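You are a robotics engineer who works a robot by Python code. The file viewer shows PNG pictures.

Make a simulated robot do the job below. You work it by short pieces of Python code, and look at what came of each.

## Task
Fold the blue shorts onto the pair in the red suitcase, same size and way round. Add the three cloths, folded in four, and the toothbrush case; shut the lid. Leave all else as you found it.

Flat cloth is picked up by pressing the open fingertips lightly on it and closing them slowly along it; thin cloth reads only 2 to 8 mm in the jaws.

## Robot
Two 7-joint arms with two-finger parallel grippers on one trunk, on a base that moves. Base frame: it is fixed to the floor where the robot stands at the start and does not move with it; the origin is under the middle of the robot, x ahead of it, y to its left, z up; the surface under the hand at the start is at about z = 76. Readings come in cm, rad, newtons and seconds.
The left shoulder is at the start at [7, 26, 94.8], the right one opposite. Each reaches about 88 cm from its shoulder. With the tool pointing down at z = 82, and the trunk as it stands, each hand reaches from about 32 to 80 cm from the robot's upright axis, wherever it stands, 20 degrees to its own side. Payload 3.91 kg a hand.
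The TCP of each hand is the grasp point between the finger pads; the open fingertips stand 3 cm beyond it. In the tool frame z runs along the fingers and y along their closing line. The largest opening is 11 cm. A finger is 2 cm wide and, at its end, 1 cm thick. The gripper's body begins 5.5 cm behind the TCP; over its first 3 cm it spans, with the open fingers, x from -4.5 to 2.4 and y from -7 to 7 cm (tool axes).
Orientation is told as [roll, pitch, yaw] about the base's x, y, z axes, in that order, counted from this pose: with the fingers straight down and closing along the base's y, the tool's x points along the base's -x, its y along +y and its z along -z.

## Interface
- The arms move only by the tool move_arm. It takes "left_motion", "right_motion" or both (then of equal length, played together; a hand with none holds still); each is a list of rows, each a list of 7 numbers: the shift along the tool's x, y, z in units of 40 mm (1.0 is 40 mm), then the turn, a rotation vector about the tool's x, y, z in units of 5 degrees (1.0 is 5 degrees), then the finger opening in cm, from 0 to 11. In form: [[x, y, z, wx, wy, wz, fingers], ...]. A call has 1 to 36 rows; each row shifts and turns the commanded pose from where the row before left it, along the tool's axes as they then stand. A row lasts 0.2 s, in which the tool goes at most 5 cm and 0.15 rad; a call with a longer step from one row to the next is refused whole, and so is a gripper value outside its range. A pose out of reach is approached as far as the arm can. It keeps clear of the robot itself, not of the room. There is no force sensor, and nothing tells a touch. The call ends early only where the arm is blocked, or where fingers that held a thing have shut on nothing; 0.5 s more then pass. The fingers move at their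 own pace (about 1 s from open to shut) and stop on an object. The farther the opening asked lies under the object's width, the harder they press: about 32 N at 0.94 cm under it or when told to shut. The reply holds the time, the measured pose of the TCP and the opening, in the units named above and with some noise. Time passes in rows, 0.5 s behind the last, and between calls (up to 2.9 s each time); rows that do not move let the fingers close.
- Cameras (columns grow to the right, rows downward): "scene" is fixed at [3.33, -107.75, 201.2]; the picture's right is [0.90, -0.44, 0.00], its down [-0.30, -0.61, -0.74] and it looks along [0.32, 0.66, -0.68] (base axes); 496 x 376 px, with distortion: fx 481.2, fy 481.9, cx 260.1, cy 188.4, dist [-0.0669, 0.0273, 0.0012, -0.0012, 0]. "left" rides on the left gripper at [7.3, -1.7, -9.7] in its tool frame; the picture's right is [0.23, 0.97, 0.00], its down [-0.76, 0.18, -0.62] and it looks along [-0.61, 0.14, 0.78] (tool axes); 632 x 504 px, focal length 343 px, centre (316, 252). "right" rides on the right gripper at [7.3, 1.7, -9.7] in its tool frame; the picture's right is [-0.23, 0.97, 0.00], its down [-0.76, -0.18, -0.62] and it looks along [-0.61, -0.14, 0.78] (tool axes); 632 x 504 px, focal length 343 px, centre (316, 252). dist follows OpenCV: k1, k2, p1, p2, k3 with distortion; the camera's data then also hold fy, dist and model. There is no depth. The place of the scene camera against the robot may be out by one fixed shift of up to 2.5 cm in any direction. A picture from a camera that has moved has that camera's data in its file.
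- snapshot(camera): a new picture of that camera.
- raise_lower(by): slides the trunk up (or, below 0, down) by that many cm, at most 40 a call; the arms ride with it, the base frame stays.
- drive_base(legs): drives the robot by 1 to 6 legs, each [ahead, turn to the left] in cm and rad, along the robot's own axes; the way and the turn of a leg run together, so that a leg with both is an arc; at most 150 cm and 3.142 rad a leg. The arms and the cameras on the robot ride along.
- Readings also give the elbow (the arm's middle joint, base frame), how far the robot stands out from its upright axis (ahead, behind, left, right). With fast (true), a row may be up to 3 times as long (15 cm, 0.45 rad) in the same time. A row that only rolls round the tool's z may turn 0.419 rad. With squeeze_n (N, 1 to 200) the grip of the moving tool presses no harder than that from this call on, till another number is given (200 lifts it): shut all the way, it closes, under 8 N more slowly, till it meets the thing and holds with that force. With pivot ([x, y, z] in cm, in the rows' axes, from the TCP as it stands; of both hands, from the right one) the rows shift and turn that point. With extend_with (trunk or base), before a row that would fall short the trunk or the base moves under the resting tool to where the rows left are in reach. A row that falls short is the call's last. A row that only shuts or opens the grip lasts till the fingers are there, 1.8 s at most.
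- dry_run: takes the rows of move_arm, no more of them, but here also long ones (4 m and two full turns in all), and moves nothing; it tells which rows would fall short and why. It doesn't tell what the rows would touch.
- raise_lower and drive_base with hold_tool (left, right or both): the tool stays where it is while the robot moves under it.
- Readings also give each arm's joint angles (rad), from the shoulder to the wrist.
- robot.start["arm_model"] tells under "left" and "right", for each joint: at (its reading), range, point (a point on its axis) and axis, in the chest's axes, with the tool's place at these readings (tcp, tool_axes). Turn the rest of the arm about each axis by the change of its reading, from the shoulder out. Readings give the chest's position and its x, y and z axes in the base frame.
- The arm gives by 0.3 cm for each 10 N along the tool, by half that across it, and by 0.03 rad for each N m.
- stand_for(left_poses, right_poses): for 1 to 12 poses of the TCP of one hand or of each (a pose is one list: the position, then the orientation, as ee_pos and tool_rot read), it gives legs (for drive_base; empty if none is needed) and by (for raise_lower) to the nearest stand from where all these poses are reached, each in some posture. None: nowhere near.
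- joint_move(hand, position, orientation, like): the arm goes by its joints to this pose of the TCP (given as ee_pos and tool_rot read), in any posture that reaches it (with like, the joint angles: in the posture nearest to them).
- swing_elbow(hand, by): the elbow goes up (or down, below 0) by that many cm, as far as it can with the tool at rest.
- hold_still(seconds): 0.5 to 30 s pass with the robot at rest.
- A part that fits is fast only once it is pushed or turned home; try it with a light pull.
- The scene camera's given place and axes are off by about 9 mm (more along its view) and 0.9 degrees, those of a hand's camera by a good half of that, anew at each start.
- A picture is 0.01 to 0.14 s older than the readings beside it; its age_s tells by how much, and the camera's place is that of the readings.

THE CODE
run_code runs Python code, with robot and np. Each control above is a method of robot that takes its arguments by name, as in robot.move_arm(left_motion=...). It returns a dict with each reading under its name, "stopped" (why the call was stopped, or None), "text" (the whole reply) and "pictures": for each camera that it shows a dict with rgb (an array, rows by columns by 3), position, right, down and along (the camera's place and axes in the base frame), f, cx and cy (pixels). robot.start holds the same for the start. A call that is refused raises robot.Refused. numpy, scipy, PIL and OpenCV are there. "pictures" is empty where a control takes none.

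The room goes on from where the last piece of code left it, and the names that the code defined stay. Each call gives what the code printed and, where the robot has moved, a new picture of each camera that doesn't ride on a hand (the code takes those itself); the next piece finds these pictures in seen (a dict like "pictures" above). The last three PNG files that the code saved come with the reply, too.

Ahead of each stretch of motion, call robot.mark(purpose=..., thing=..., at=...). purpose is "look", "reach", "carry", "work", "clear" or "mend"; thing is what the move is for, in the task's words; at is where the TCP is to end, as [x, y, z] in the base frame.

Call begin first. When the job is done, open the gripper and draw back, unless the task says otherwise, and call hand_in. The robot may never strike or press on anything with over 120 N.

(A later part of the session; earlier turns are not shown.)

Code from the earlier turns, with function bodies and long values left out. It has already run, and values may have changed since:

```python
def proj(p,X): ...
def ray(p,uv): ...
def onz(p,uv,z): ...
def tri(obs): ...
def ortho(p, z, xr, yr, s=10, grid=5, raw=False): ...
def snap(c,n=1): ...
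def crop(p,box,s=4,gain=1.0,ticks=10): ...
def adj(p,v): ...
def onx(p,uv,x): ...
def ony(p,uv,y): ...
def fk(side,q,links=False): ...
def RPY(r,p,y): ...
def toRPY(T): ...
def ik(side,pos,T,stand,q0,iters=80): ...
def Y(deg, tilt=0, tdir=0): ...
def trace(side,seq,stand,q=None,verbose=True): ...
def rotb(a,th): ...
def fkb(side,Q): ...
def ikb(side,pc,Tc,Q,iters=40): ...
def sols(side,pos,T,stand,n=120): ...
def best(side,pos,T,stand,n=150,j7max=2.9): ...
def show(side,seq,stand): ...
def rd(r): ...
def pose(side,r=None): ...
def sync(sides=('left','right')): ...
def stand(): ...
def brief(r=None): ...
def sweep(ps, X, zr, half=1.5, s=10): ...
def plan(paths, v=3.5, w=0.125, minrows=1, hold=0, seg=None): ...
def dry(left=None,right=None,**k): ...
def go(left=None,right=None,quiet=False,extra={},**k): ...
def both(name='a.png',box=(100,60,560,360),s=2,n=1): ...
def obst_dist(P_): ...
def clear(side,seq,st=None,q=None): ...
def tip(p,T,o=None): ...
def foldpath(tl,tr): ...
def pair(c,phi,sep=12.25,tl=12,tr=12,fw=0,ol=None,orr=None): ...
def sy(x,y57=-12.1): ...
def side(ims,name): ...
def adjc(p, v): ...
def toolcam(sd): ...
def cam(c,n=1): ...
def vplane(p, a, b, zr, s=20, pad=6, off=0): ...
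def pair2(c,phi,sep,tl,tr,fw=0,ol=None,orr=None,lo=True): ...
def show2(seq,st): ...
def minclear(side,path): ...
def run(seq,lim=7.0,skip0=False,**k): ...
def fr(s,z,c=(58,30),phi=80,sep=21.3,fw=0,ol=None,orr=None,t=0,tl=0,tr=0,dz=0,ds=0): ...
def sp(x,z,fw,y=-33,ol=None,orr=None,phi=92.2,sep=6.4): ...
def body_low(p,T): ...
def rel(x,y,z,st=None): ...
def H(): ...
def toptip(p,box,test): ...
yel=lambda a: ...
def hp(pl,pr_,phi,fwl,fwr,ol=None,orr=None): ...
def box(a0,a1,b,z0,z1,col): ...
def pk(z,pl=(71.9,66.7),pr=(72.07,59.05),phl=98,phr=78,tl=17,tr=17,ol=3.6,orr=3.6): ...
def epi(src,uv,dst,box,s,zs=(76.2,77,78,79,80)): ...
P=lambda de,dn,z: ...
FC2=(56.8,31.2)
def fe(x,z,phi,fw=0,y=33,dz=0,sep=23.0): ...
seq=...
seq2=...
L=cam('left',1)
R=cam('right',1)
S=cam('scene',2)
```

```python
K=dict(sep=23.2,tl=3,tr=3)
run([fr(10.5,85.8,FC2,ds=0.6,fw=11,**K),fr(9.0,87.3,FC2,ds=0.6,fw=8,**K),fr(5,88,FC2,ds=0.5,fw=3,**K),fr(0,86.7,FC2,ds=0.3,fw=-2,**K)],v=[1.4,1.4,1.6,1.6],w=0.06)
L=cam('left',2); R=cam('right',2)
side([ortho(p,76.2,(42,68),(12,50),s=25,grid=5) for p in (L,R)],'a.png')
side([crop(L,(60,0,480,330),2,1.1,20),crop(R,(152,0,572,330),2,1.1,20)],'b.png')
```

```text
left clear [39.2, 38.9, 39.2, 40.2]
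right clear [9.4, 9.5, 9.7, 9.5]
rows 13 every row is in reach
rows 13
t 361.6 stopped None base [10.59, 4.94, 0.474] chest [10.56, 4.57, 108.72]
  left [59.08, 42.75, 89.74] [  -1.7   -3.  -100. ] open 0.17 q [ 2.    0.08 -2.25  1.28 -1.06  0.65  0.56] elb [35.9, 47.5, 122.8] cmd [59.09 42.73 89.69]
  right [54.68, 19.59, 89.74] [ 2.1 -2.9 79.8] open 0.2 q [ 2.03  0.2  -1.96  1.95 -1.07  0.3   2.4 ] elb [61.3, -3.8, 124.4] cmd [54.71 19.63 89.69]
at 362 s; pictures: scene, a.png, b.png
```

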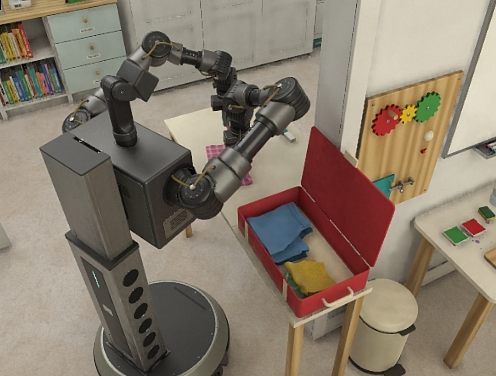

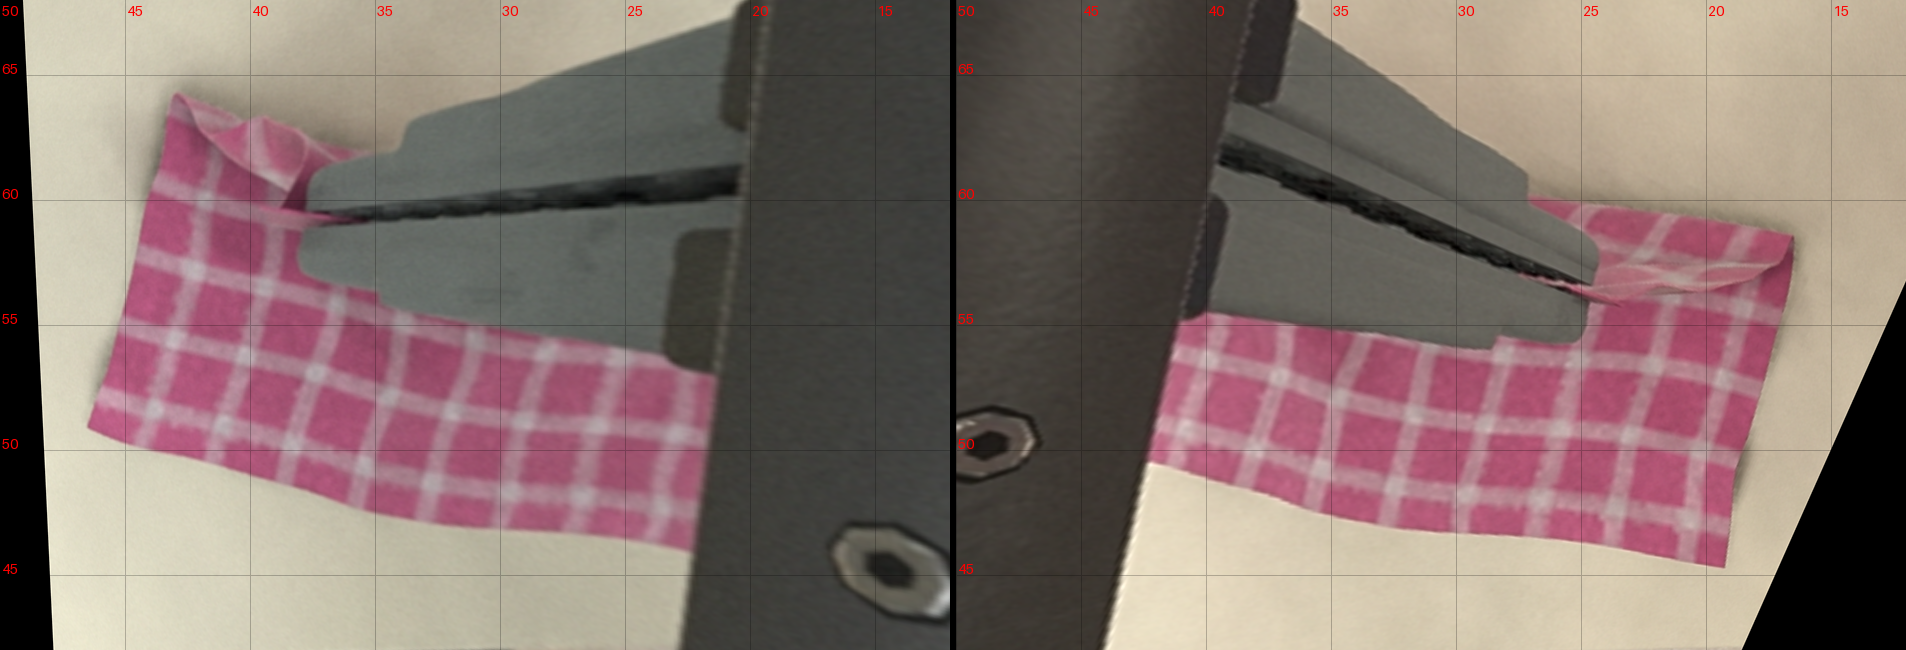

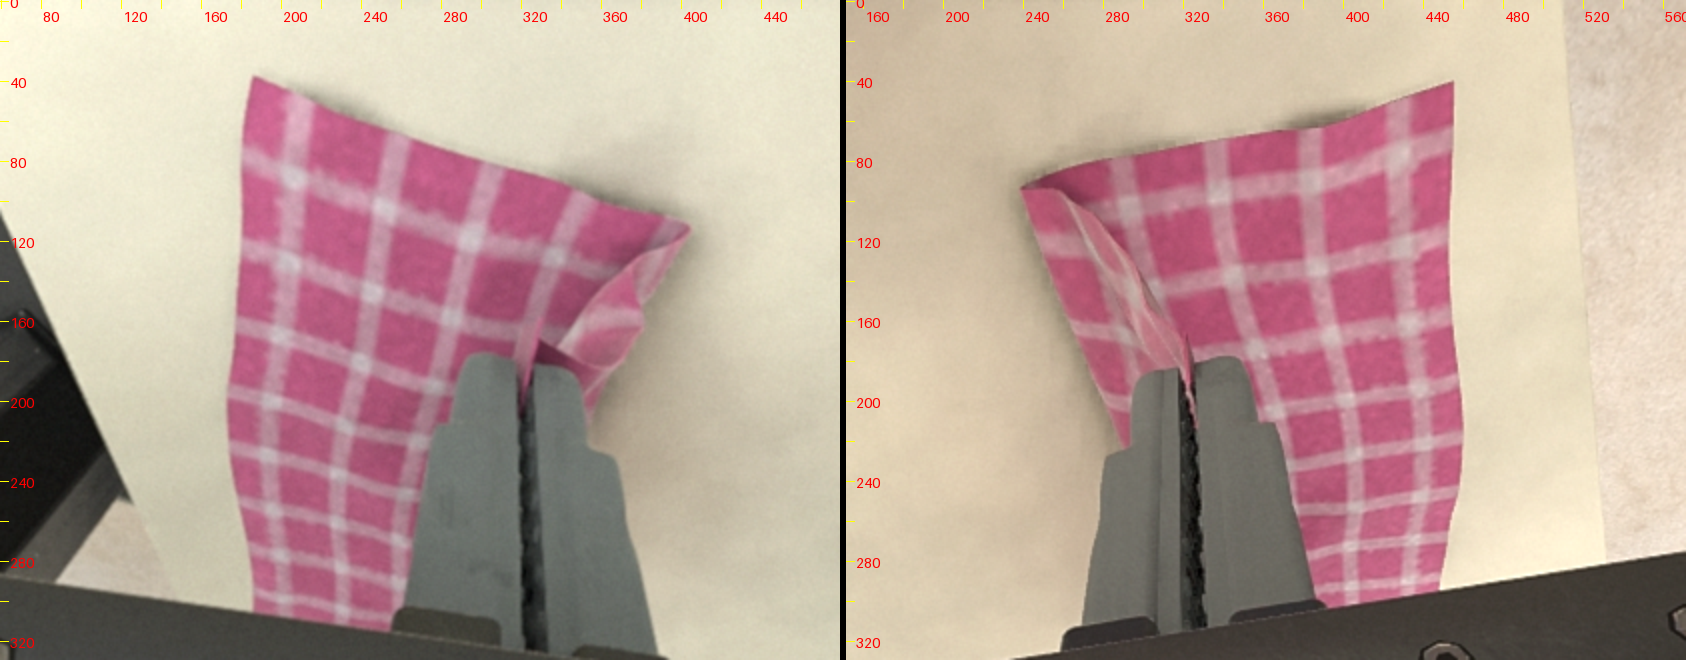

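```python
K=dict(tl=3,tr=3)
run([fr(0,83.6,(54.1,31.65),phi=77.5,sep=24.1,fw=-5,**K),fr(0,80.4,(51.9,32.05),phi=76.8,sep=24.4,fw=-8,**K),fr(0,79,(51.2,32.15),phi=76.7,sep=24.4,fw=-8,**K)],v=[1.4,1.3,0.9],w=0.06)
L=cam('left',2); R=cam('right',2)
side([ortho(L,76.4,(44,68),(32,52),s=36,grid=2),ortho(R,76.4,(41,65),(12,32),s=36,grid=2)],'a.png')
side([crop(L,(160,40,560,300),2.2,1.1,20) if False else crop(L,(160,40,600,300),2,1.1,20),crop(R,(40,40,480,300),2,1.1,20)],'b.png')
```

```text
left clear [41.5, 42.2, 42.7]
right clear [8.7, 7.9, 7.8]
rows 9 every row is in reach
rows 9
t 363.9 stopped None base [10.58, 4.94, 0.474] chest [10.56, 4.56, 108.74]
  left [54.43, 43.94, 81.87] [  -7.9   -3.3 -102.7] open 0.17 q [ 1.87  0.13 -2.24  1.38 -1.1   0.52  0.51] elb [36.2, 50.1, 118.0] cmd [54.45 44.08 81.97]
  right [48.79, 20.15, 81.99] [ 8.  -3.2 76.4] open 0.2 q [ 1.85  0.15 -1.98  2.02 -0.98  0.13  2.57] elb [62.6, -1.0, 118.0] cmd [48.76 20.03 81.97]
at 364 s; pictures: scene, a.png, b.png
```

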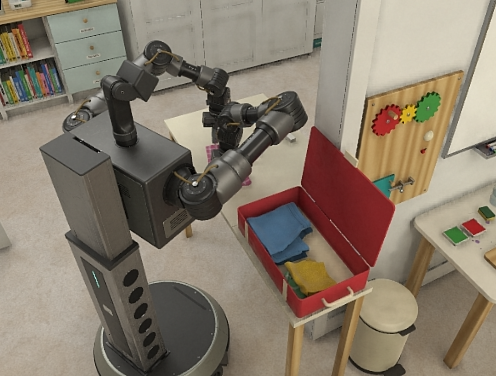

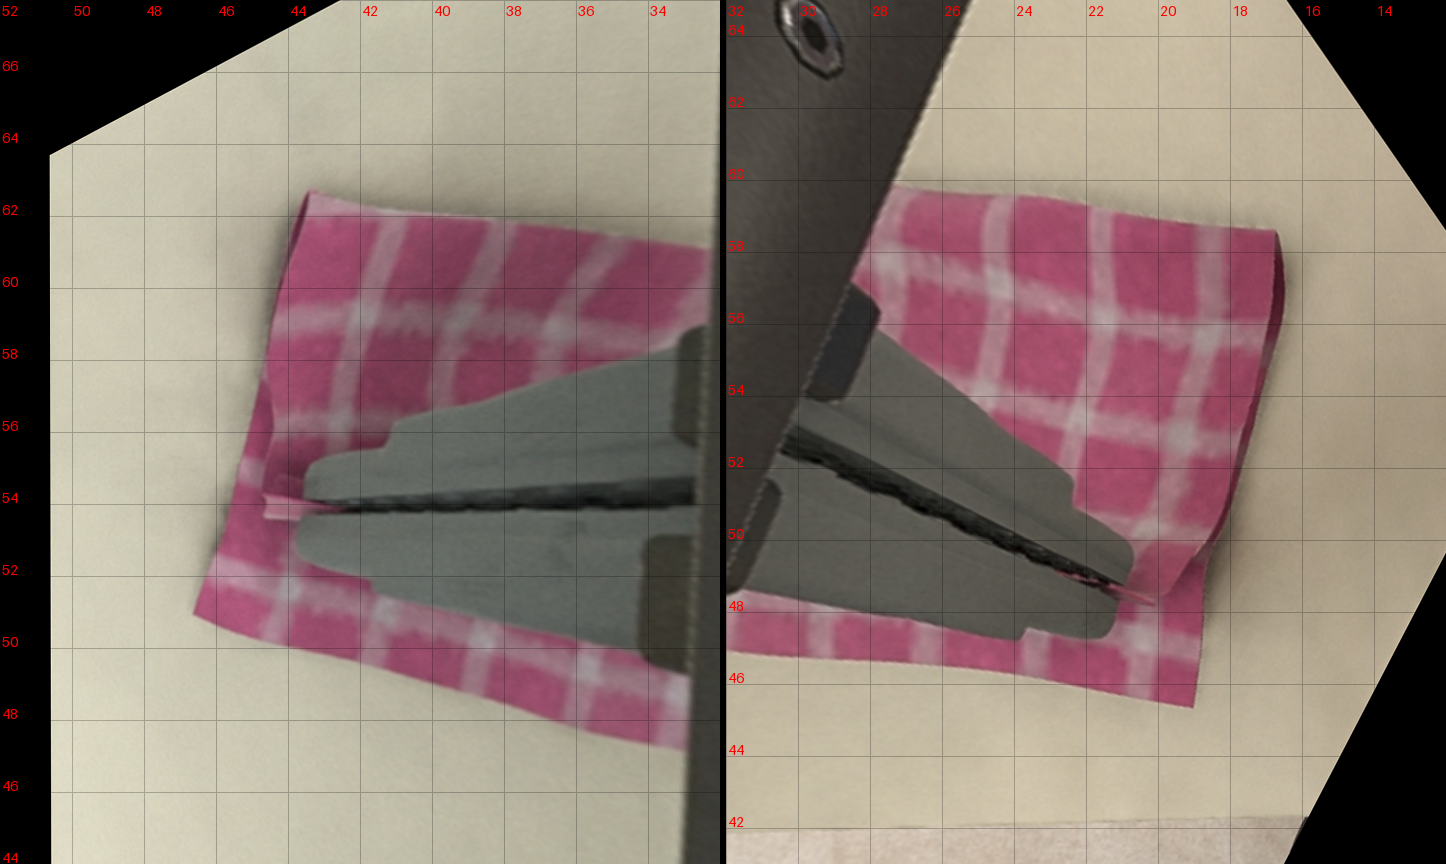

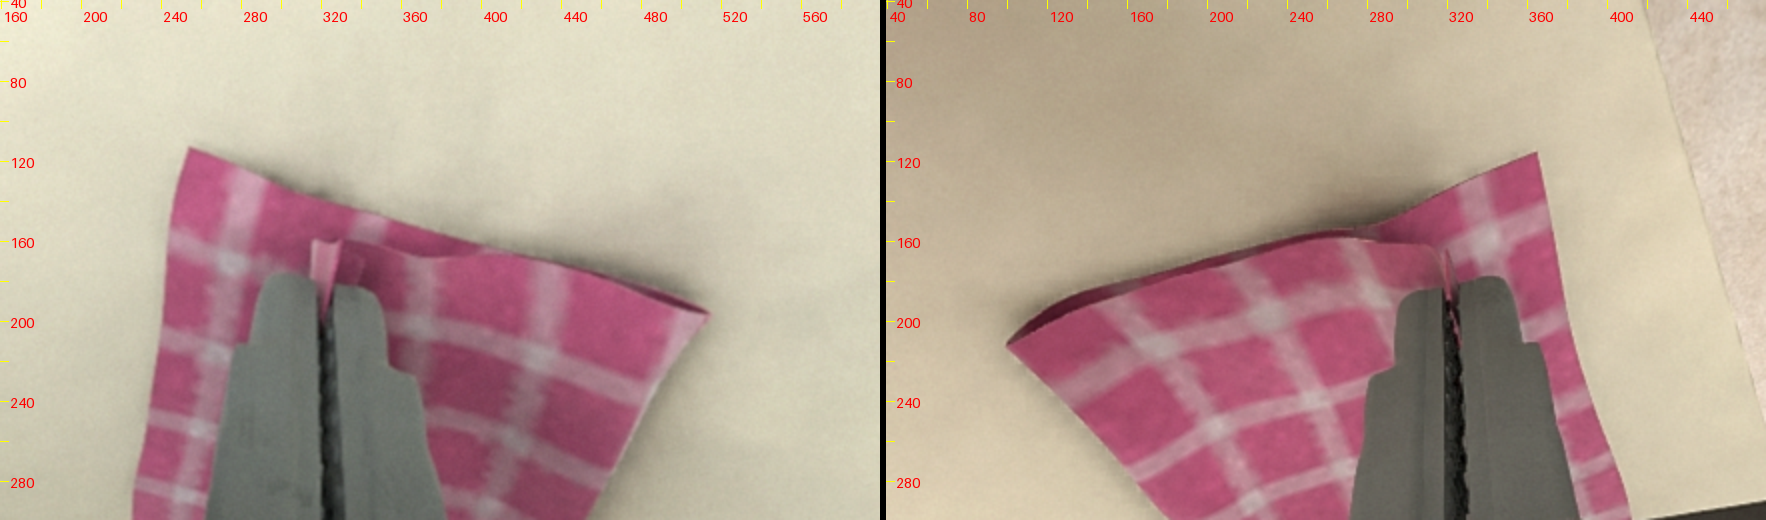

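```python
def h2(pl,pr,fl,fr_,phi=76,ol=None,orr=None):
    a=fr(0,80,(50,30),phi=phi,sep=24,fw=fl,tl=3,tr=3)[0][1]; b=fr(0,80,(50,30),phi=phi,sep=24,fw=fr_,tl=3,tr=3)[1][1]
    return (tip(pl,a,ol),tip(pr,b,orr))
run([h2((57,43.2,82.3),(49.8,19.9,81.8),-5,-6),h2((61.2,41.9,83.3),(52,19.4,83.6),-2,-4,phi=74),h2((57.5,43.1,81.9),(49.9,19.9,81.6),-6,-6,phi=75),h2((55.4,43.65,79),(48.35,20.2,79),-8,-8)],v=[1.6,1.5,1.5,1.1],w=0.06)
L=cam('left',2); R=cam('right',2)
side([ortho(L,76.4,(44,68),(32,52),s=36,grid=2),ortho(R,76.4,(41,65),(12,32),s=36,grid=2)],'a.png')
```

```text
left clear [41.7, 39.5, 40.0, 41.3]
right clear [8.3, 8.4, 8.2, 7.8]
rows 13 every row is in reach
rows 13
t 366.8 stopped None base [10.59, 4.94, 0.474] chest [10.56, 4.59, 108.76]
  left [55.77, 43.55, 81.94] [  -7.8   -3.  -103.7] open 0.17 q [ 1.85  0.09 -2.23  1.3  -1.13  0.54  0.47] elb [37.1, 48.8, 117.5] cmd [55.84 43.7  81.97]
  right [48.77, 20.1, 82.02] [ 7.6 -3.2 75.4] open 0.2 q [ 1.85  0.15 -1.97  2.03 -0.99  0.12  2.59] elb [62.6, -1.0, 118.0] cmd [48.72 19.95 81.97]
at 367 s; pictures: scene, a.png
```

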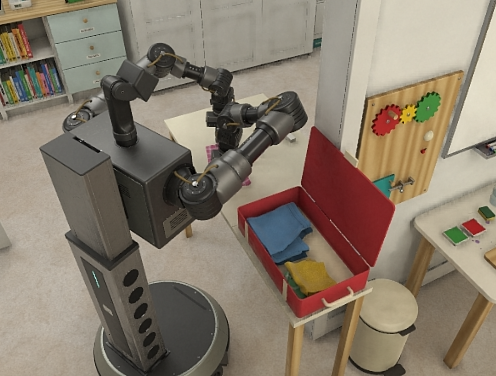

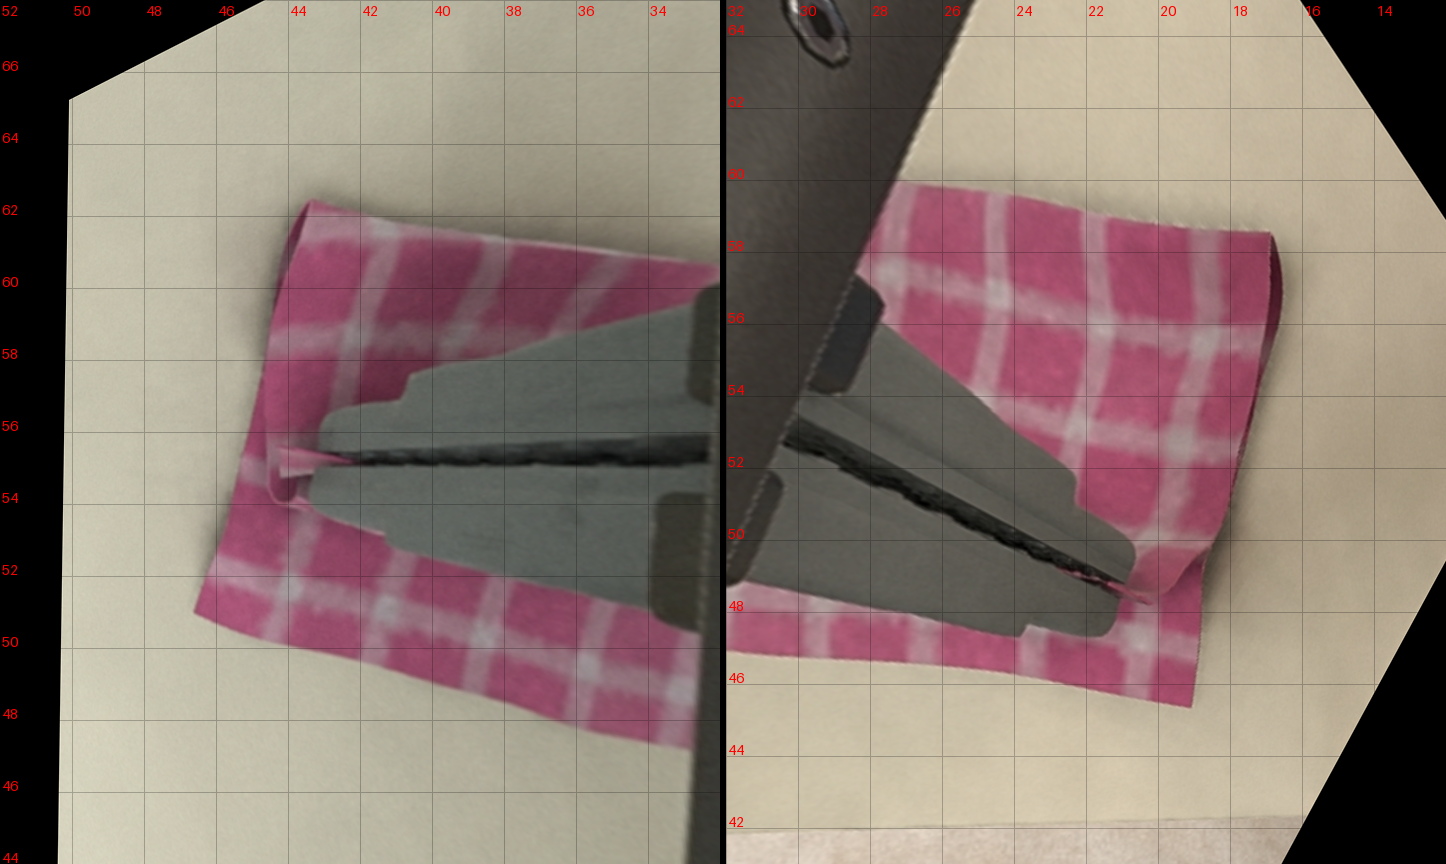

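```python
CL=np.array([50.9,46.6]); nl=np.array([0.967,-0.255]); el=np.array([-0.255,-0.967])
CR=np.array([45.3,19.1]); nr=np.array([0.983,-0.18]); er=np.array([0.18,0.983])
def dd(Dl,hl,Dr,hr,fl,fr_,ol=None,orr=None,il=1.7,ir=1.5):
    return h2((*(CL+Dl*nl+il*el),76.4+hl),(*(CR+Dr*nr+ir*er),76.4+hr),fl,fr_,phi=77.5,ol=ol,orr=orr)
run([dd(7.5,7.5,6,7,-5,-5),dd(12,10.6,11,10.8,0,0),dd(17.3,8.3,16,9.5,7,6)],v=1.7,w=0.06)
L=cam('left',1); R=cam('right',1)
side([ortho(p,76.2,(42,70),(12,50),s=24,grid=5) for p in (L,R)],'a.png')
```

```text
left clear [41.2, 39.7, 38.9]
right clear [8.4, 8.7, 9.2]
rows 11 every row is in reach
rows 11
t 369.5 stopped None base [10.58, 4.94, 0.474] chest [10.56, 4.56, 108.85]
  left [66.88, 40.78, 87.65] [   6.8   -2.9 -103.1] open 0.17 q [ 1.86 -0.05 -2.2   0.95 -1.04  0.61  0.4 ] elb [39.3, 43.9, 118.0] cmd [66.87 40.78 87.67]
  right [61.03, 17.58, 88.97] [-6.1 -3.1 77.9] open 0.2 q [ 2.03  0.23 -2.04  1.89 -1.13  0.2   2.31] elb [61.8, -5.0, 124.3] cmd [60.96 17.61 88.88]
at 370 s; pictures: scene, a.png
```

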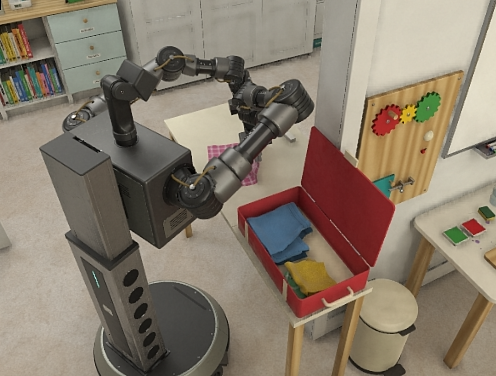

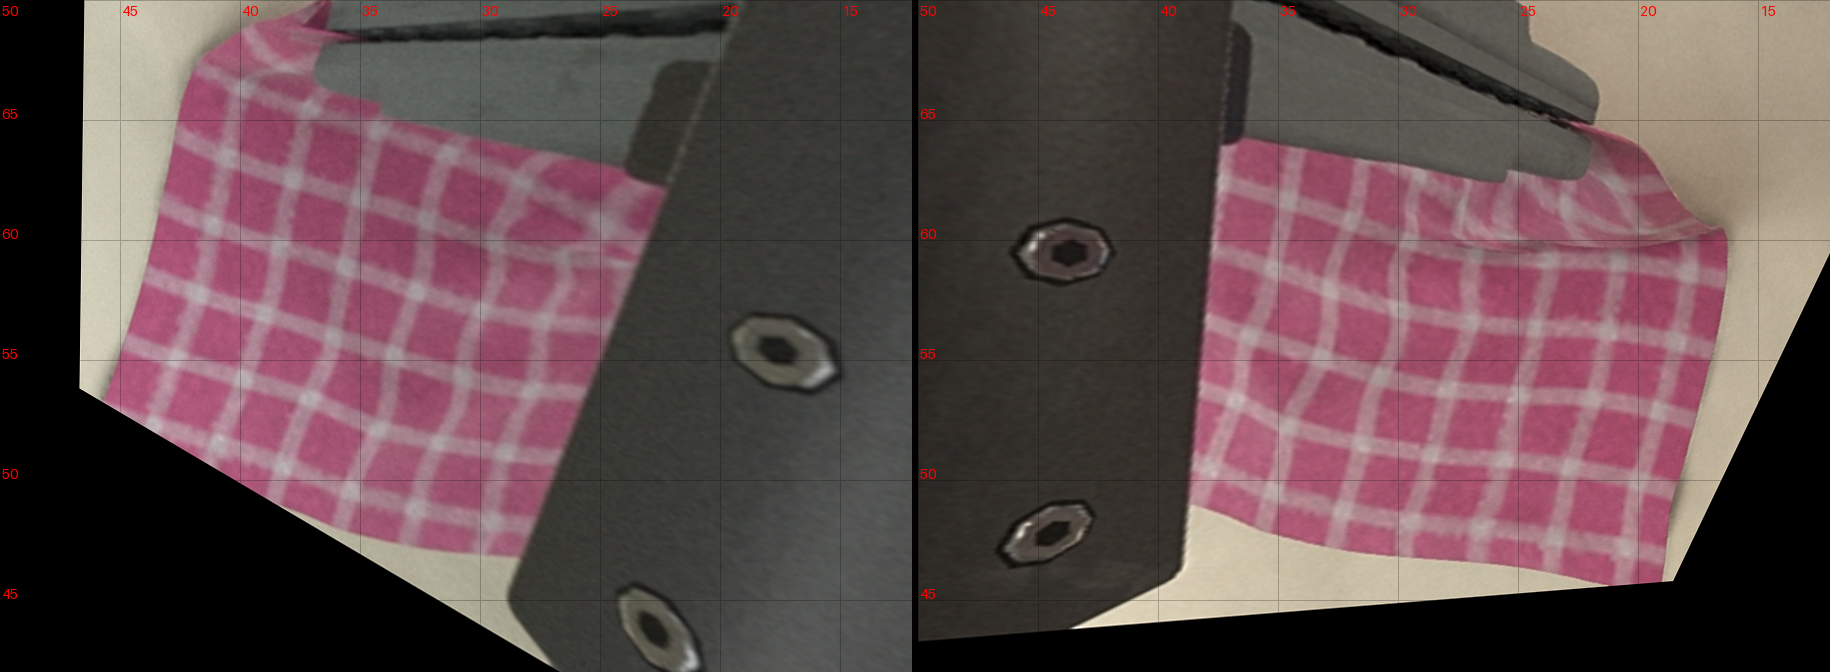

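```python
run([dd(13.4,9.0,12.6,10.4,1,0),dd(9.5,6.3,8,7.1,-5,-5),dd(5.3,2.3,3.4,2.4,-8,-8,il=1.75,ir=1.55)],v=[1.5,1.5,1.3],w=0.06)
L=cam('left',2); R=cam('right',2)
side([ortho(L,76.4,(44,68),(32,52),s=36,grid=2),ortho(R,76.4,(41,65),(12,32),s=36,grid=2)],'a.png')
side([crop(L,(160,40,600,300),2,1.1,20),crop(R,(40,40,480,300),2,1.1,20)],'b.png')
```

```text
left clear [39.0, 39.4, 40.5]
right clear [9.1, 8.2, 7.7]
rows 13 every row is in reach
rows 13
t 372.6 stopped None base [10.59, 4.94, 0.474] chest [10.57, 4.57, 108.8]
  left [55.97, 43.51, 81.65] [  -7.8   -3.4 -101.9] open 0.17 q [ 1.84  0.09 -2.22  1.28 -1.13  0.55  0.48] elb [37.2, 48.9, 117.1] cmd [56.02 43.62 81.67]
  right [49.39, 19.93, 81.87] [ 7.7 -3.2 76.8] open 0.2 q [ 1.84  0.16 -1.98  2.02 -0.99  0.12  2.54] elb [62.8, -1.3, 117.8] cmd [49.29 19.77 81.77]
at 373 s; pictures: scene, a.png, b.png
```

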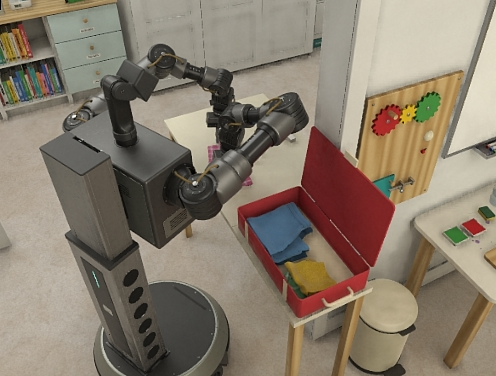

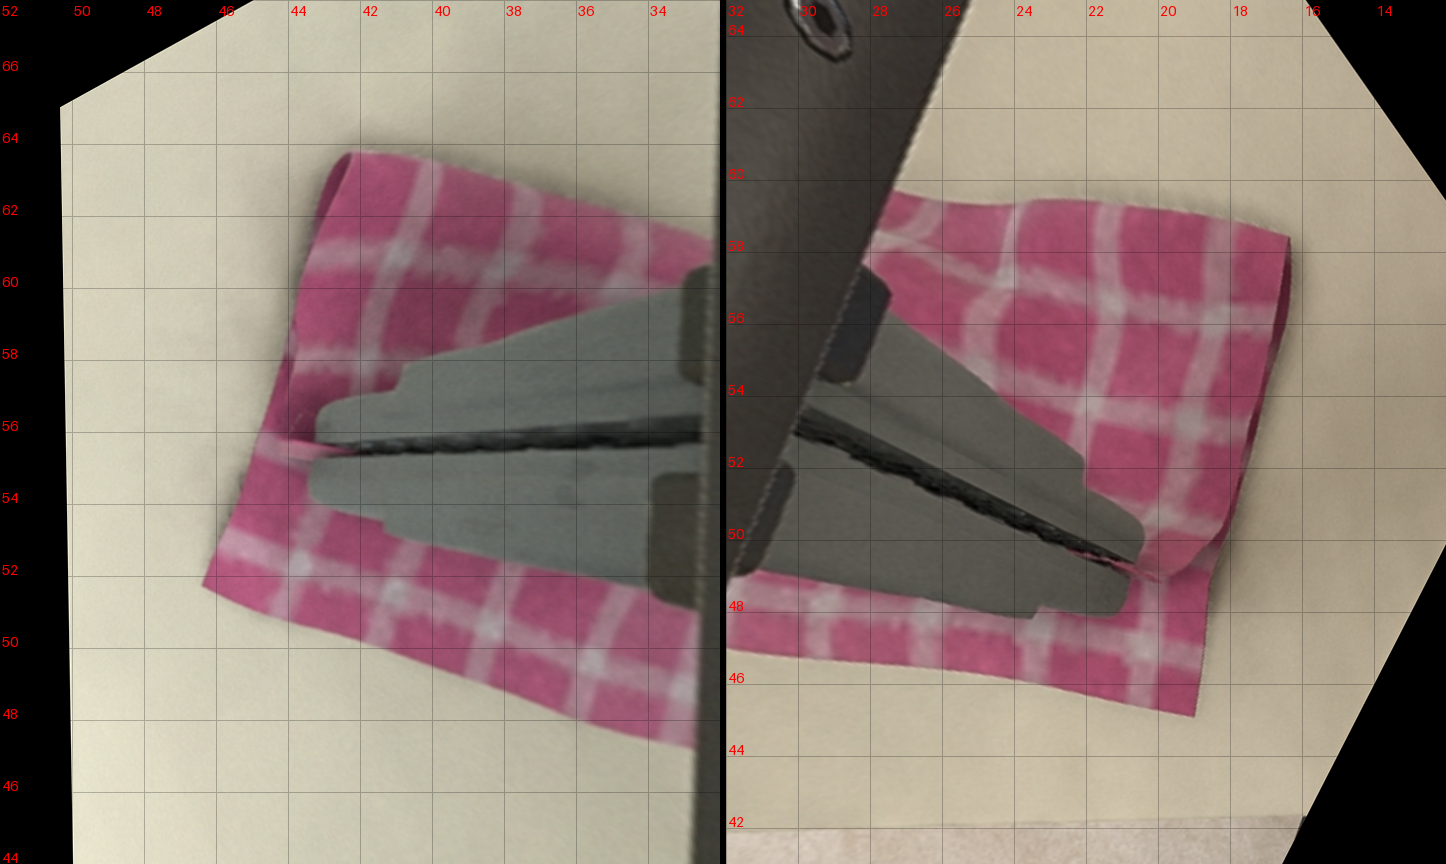

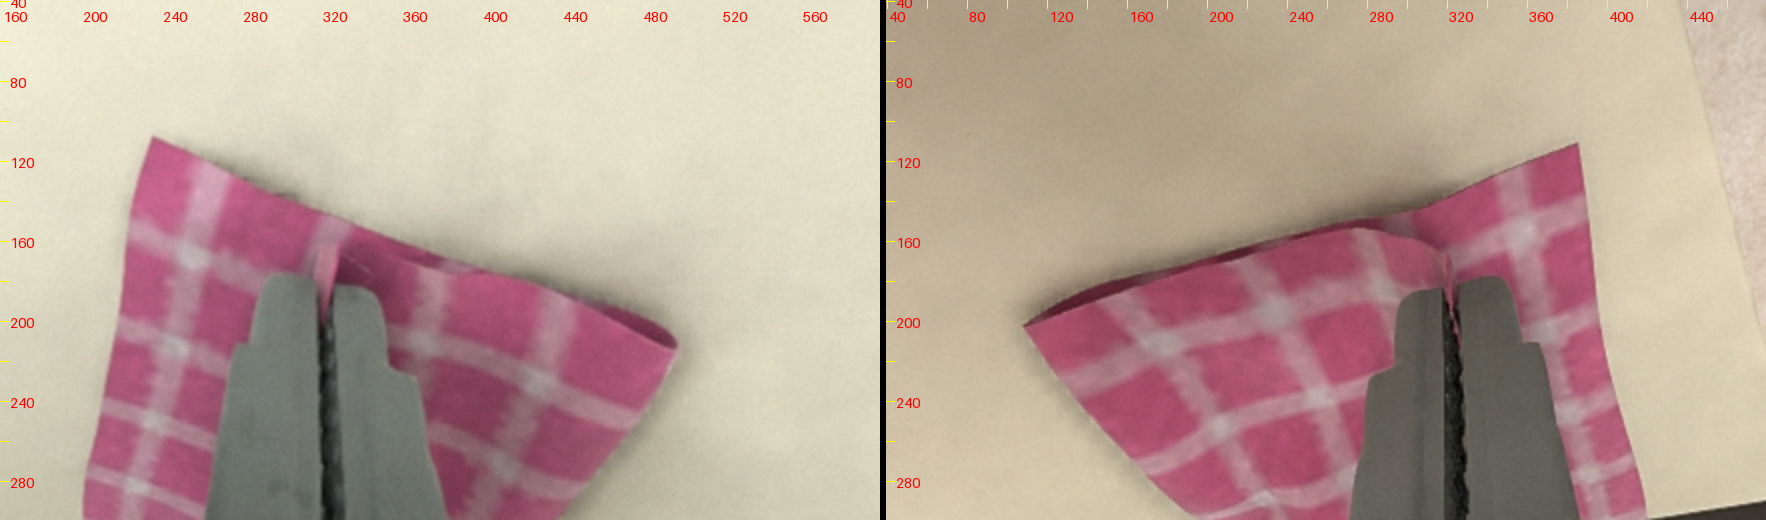

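```python
robot.mark(purpose='clear',thing='pink cloth',at=[52,32,88])
go([(None,None,4)],[(None,None,4)],quiet=True)
run([pair2((52,31.8,85),77,23,1,1,-6,5,5)],v=2.2)
robot.mark(purpose='reach',thing='pink cloth',at=[54.6,31.1,79.1])
run([pair2((53.8,31.3,89),123,17.5,9,9,0,6,6),pair2((54.6,31.1,90),167,12,18,18,0,6.5,6.5)],v=3,w=0.13)
L=cam('left',2); R=cam('right',2)
side([ortho(p,76.6,(42,68),(12,50),s=25,grid=2) for p in (L,R)],'a.png')
both('b.png',(80,0,560,300))
```

```text
left clear [41.7]
right clear [8.6]
rows 3 every row is in reach
rows 3
t 374.6 stopped None base [10.58, 4.94, 0.474] chest [10.51, 4.55, 108.69]
  left [54.79, 42.98, 88.06] [  -5.8   -1.1 -103.1] open 4.97 q [ 1.97  0.14 -2.15  1.43 -1.19  0.53  0.53] elb [35.0, 49.8, 121.8] cmd [54.9  42.99 87.98]
  right [49.74, 20.41, 88.12] [ 5.9 -1.1 77.1] open 5.0 q [ 1.98  0.14 -1.92  2.   -1.05  0.3   2.57] elb [61.1, -1.5, 122.9] cmd [49.71 20.47 87.98]
left clear [43.8, 42.1]
right clear [10.0, 10.3]
rows 14 every row is in reach
rows 14
t 378.1 stopped None base [10.58, 4.94, 0.474] chest [10.56, 4.55, 108.8]
  left [47.81, 32.64, 92.86] [  0.  -18.  -12.9] open 6.47 q [ 1.97  0.35 -1.74  2.17 -1.2   0.01  2.71] elb [30.2, 55.4, 122.7] cmd [47.85 32.66 92.85]
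  right [61.42, 29.53, 92.93] [ -0.1 -17.9 167.1] open 6.5 q [ 2.05 -0.04 -2.25  1.24 -0.82  0.94  0.59] elb [57.5, 4.0, 124.3] cmd [61.35 29.54 92.85]
at 378 s; pictures: scene, a.png, b.png
```

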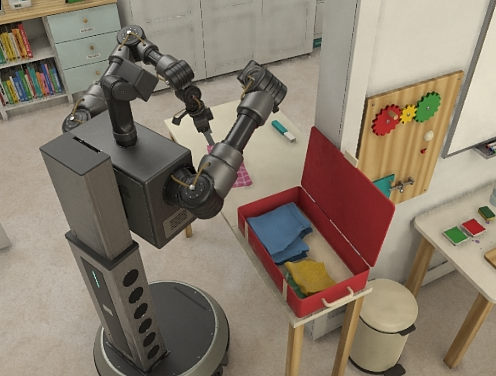

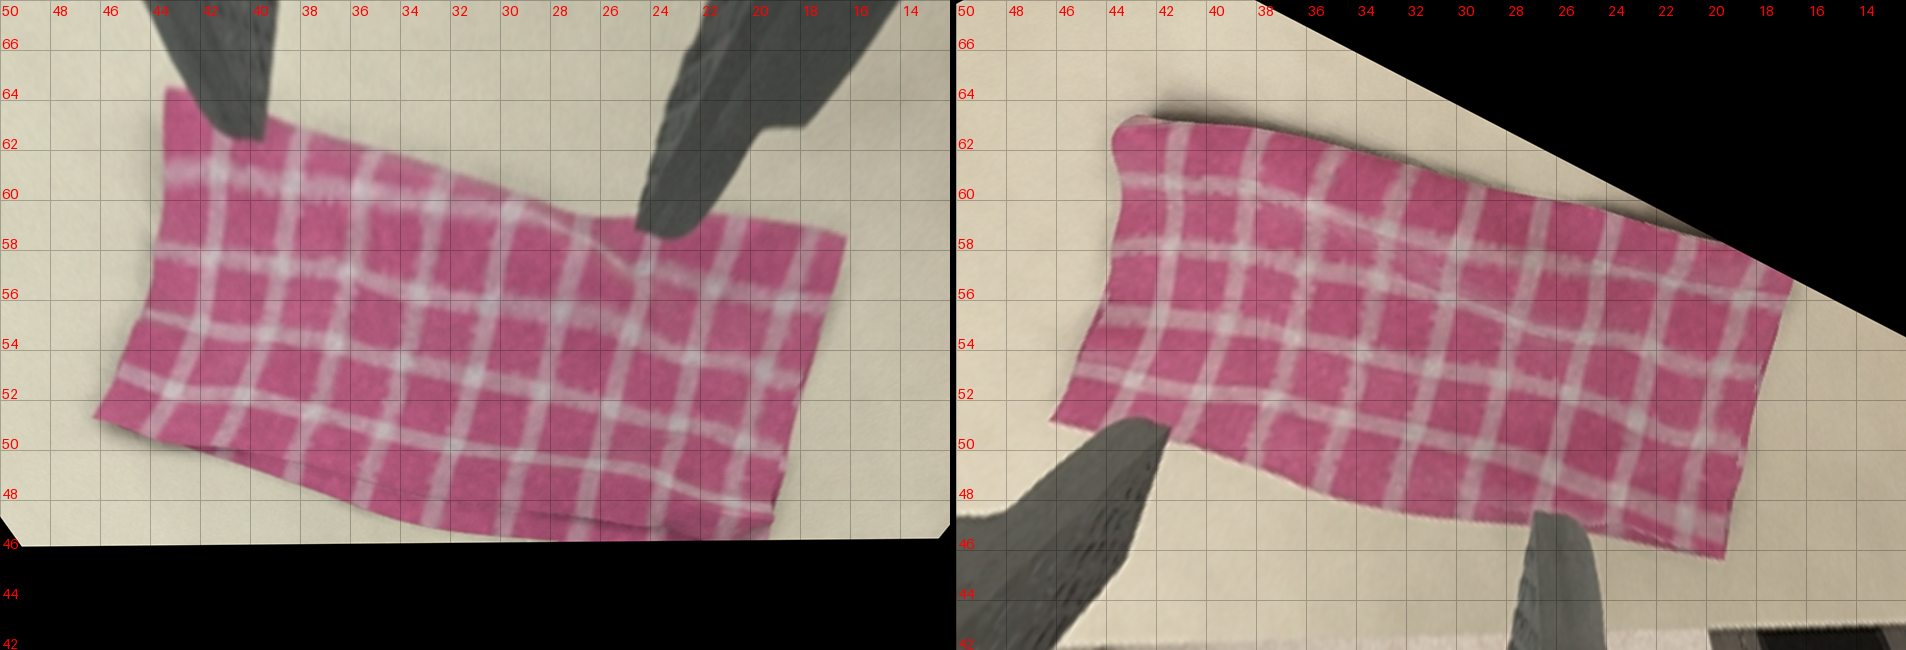

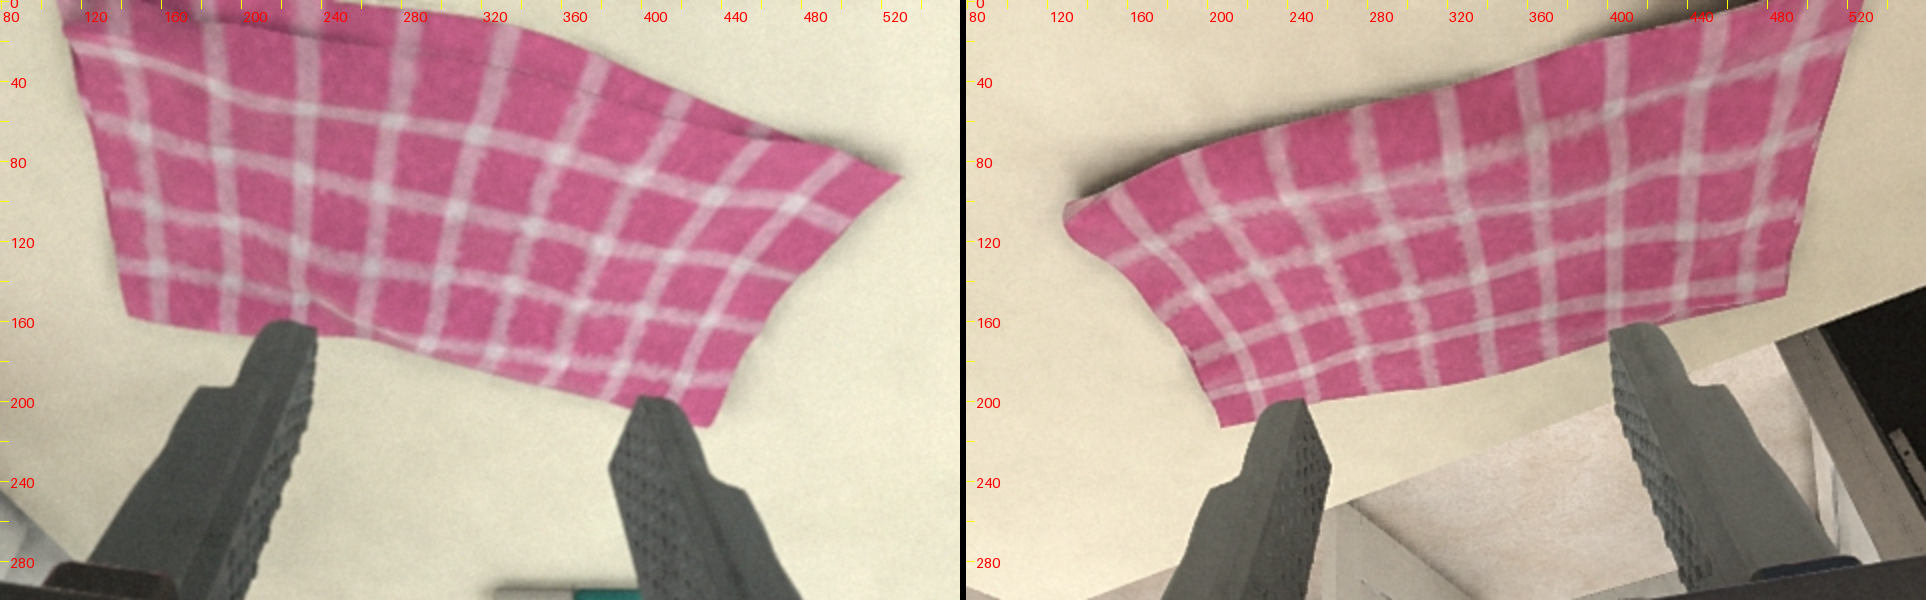

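```python
C2=(54.35,31.3)
run([pair2((*C2,81),167,7.4,20,20,0,6.6,6.6),pair2((*C2,76.2),167,6.7,20,20,0,6.6,6.6)],v=[2.6,1.3])
go([(None,None,0)],[(None,None,0)],seg=[10],hold=2)
robot.mark(purpose='work',thing='pink cloth',at=[54,31.3,85])
run([pair2((*C2,82),167,6.7,20,20,0)],v=1.2)
both('a.png',(80,0,560,300))
```

```text
left clear [41.0, 40.6]
right clear [11.8, 11.6]
rows 9 every row is in reach
rows 9
t 380.2 stopped None base [10.58, 4.94, 0.474] chest [10.46, 4.51, 108.79]
  left [50.08, 32.25, 79.35] [  0.1 -20.5 -12.9] open 6.47 q [ 1.68  0.3  -1.89  2.05 -1.08 -0.34  2.55] elb [33.7, 55.3, 111.7] cmd [50.09 32.28 79.02]
  right [58.68, 30.29, 79.33] [ -0.1 -20.  167.2] open 6.5 q [ 1.78 -0.06 -2.24  1.23 -0.77  0.71  0.59] elb [59.6, 5.9, 114.7] cmd [58.61 30.32 79.02]
rows 13
t 394.5 stopped None base [10.58, 4.94, 0.474] chest [10.47, 4.52, 108.76]
  left [50.07, 32.23, 79.35] [  0.2 -20.2 -13.3] open 0.28 q [ 1.68  0.3  -1.89  2.05 -1.08 -0.34  2.55] elb [33.8, 55.3, 111.7] cmd [50.09 32.28 79.02]
  right [58.66, 30.32, 79.34] [  0.  -20.1 167. ] open 0.25 q [ 1.78 -0.06 -2.23  1.23 -0.78  0.71  0.59] elb [59.6, 5.9, 114.6] cmd [58.61 30.32 79.02]
left clear [40.7]
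right clear [11.8]
rows 6 every row is in reach
rows 6
t 396.0 stopped None base [10.58, 4.94, 0.474] chest [10.55, 4.57, 108.72]
  left [50.05, 32.32, 84.85] [  0.3 -19.9 -13.3] open 0.28 q [ 1.8   0.31 -1.84  2.09 -1.13 -0.21  2.62] elb [33.0, 55.2, 116.3] cmd [50.09 32.28 84.82]
  right [58.65, 30.29, 84.91] [  0.2 -20.  166.9] open 0.25 q [ 1.88 -0.04 -2.18  1.28 -0.83  0.77  0.61] elb [59.3, 4.9, 118.5] cmd [58.61 30.32 84.82]
at 396 s; pictures: scene, a.png
```

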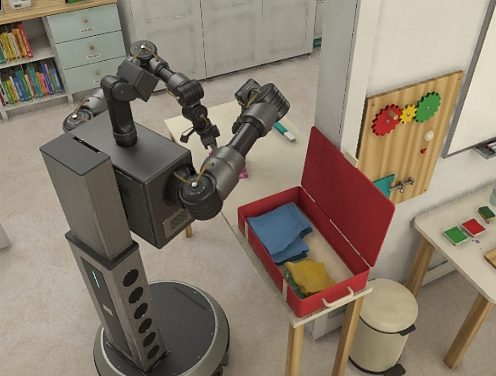

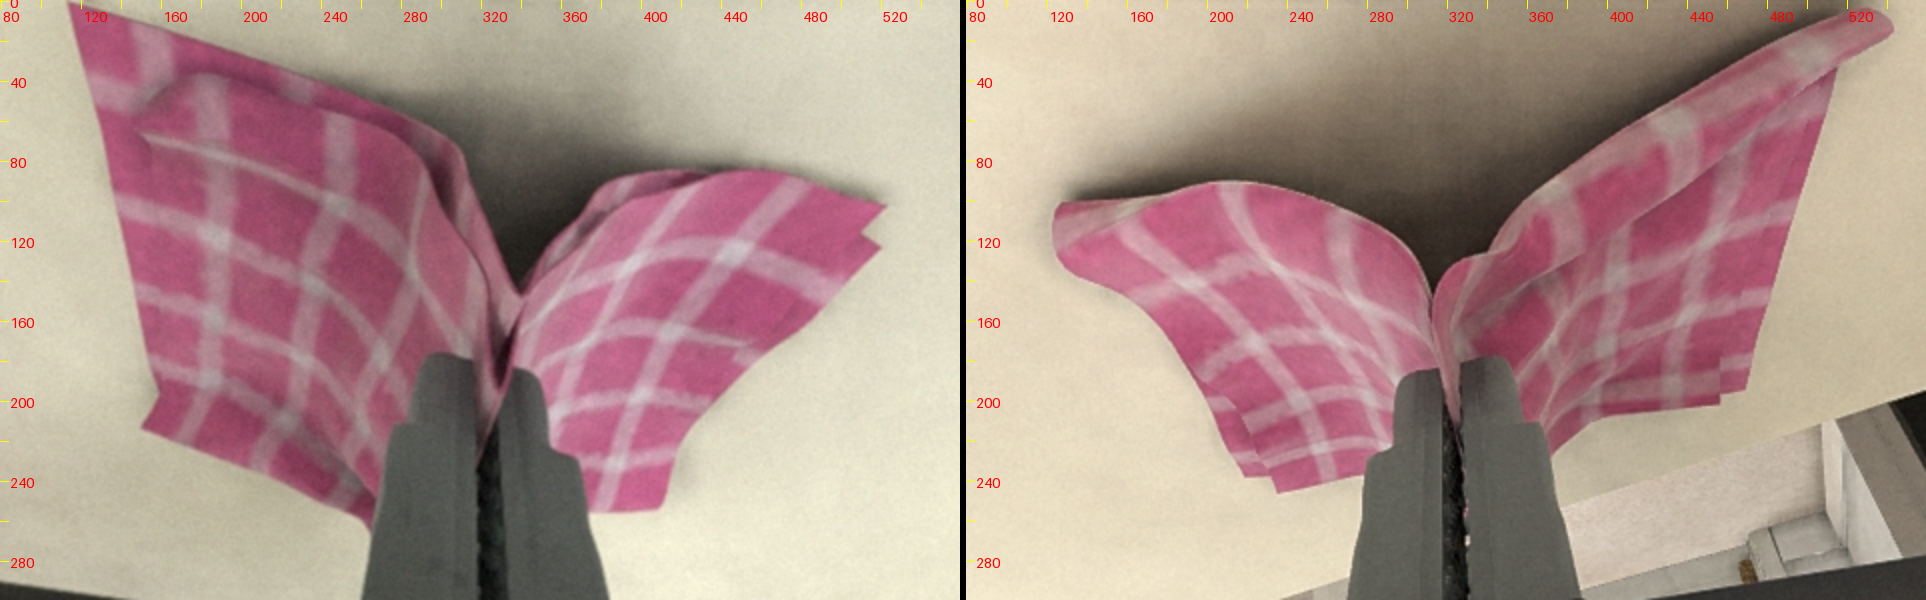

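```python
L=cam('left',3); R=cam('right',3)
side([crop(L,(270,60,400,260),6,1.5,10),crop(R,(260,80,390,280),6,1.5,10)],'a.png')
print(np.round(L['position'],1))
for uv in ((337,147),(330,195)):
    print([np.round(onz(L,uv,z),1) for z in (76.5,78,80,82,84)])
```

```text
[40.1 33.1 91.3]
[array([52.9, 33. , 76.5]), array([51.6, 33. , 78. ]), array([49.9, 33. , 80. ]), array([48.2, 33. , 82. ]), array([46.4, 33.1, 84. ])]
[array([56.8, 32.7, 76.5]), array([55.1, 32.7, 78. ]), array([52.9, 32.8, 80. ]), array([50.6, 32.8, 82. ]), array([48.4, 32.9, 84. ])]
at 396 s; pictures: a.png
```

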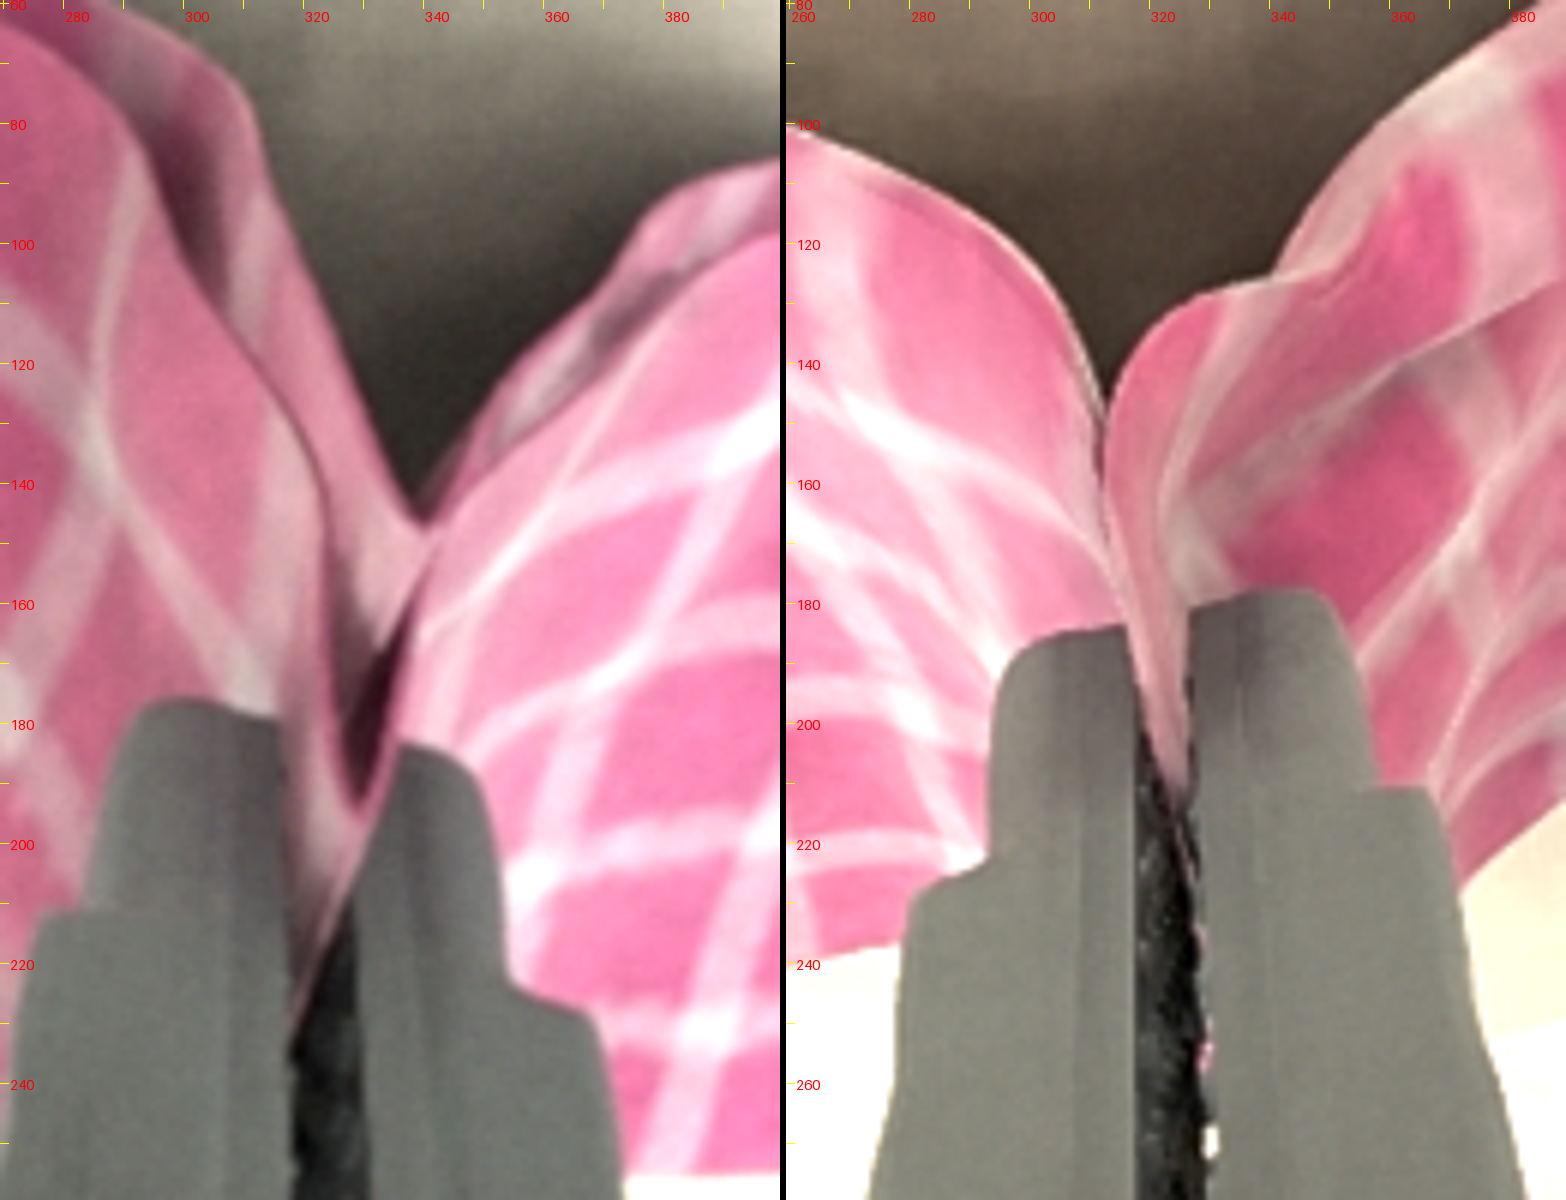

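```python
run([pair2((54,31,88),165,6.7,20,20,0),pair2((52,28.5,94),157,6.7,20,20,0),pair2(rel(42.5,0,99.5),H()+118,6.7,20,20,0)],v=[1.6,2,2],w=0.07)
L=cam('left',1); R=cam('right',1)
side([crop(L,(220,0,420,240),4,1.2,10),crop(R,(220,0,420,240),4,1.2,10)],'a.png')
```

```text
left clear [40.8, 40.9, 40.8]
right clear [11.9, 10.7, 10.3]
rows 13 every row is in reach
rows 13
t 399.2 stopped None base [10.58, 4.94, 0.474] chest [10.57, 4.54, 108.77]
  left [44.72, 26.45, 102.35] [  0.3 -19.8 -35. ] open 0.28 q [ 2.15  0.34 -1.57  2.22 -1.14  0.28  2.51] elb [27.7, 53.5, 128.9] cmd [ 44.77  26.47 102.32]
  right [52.02, 21.44, 102.35] [ -0.2 -19.7 145.3] open 0.25 q [ 2.17  0.32 -1.82  1.87 -0.97  0.67  1.27] elb [60.2, -9.1, 129.1] cmd [ 51.96  21.47 102.32]
at 400 s; pictures: scene, a.png
```

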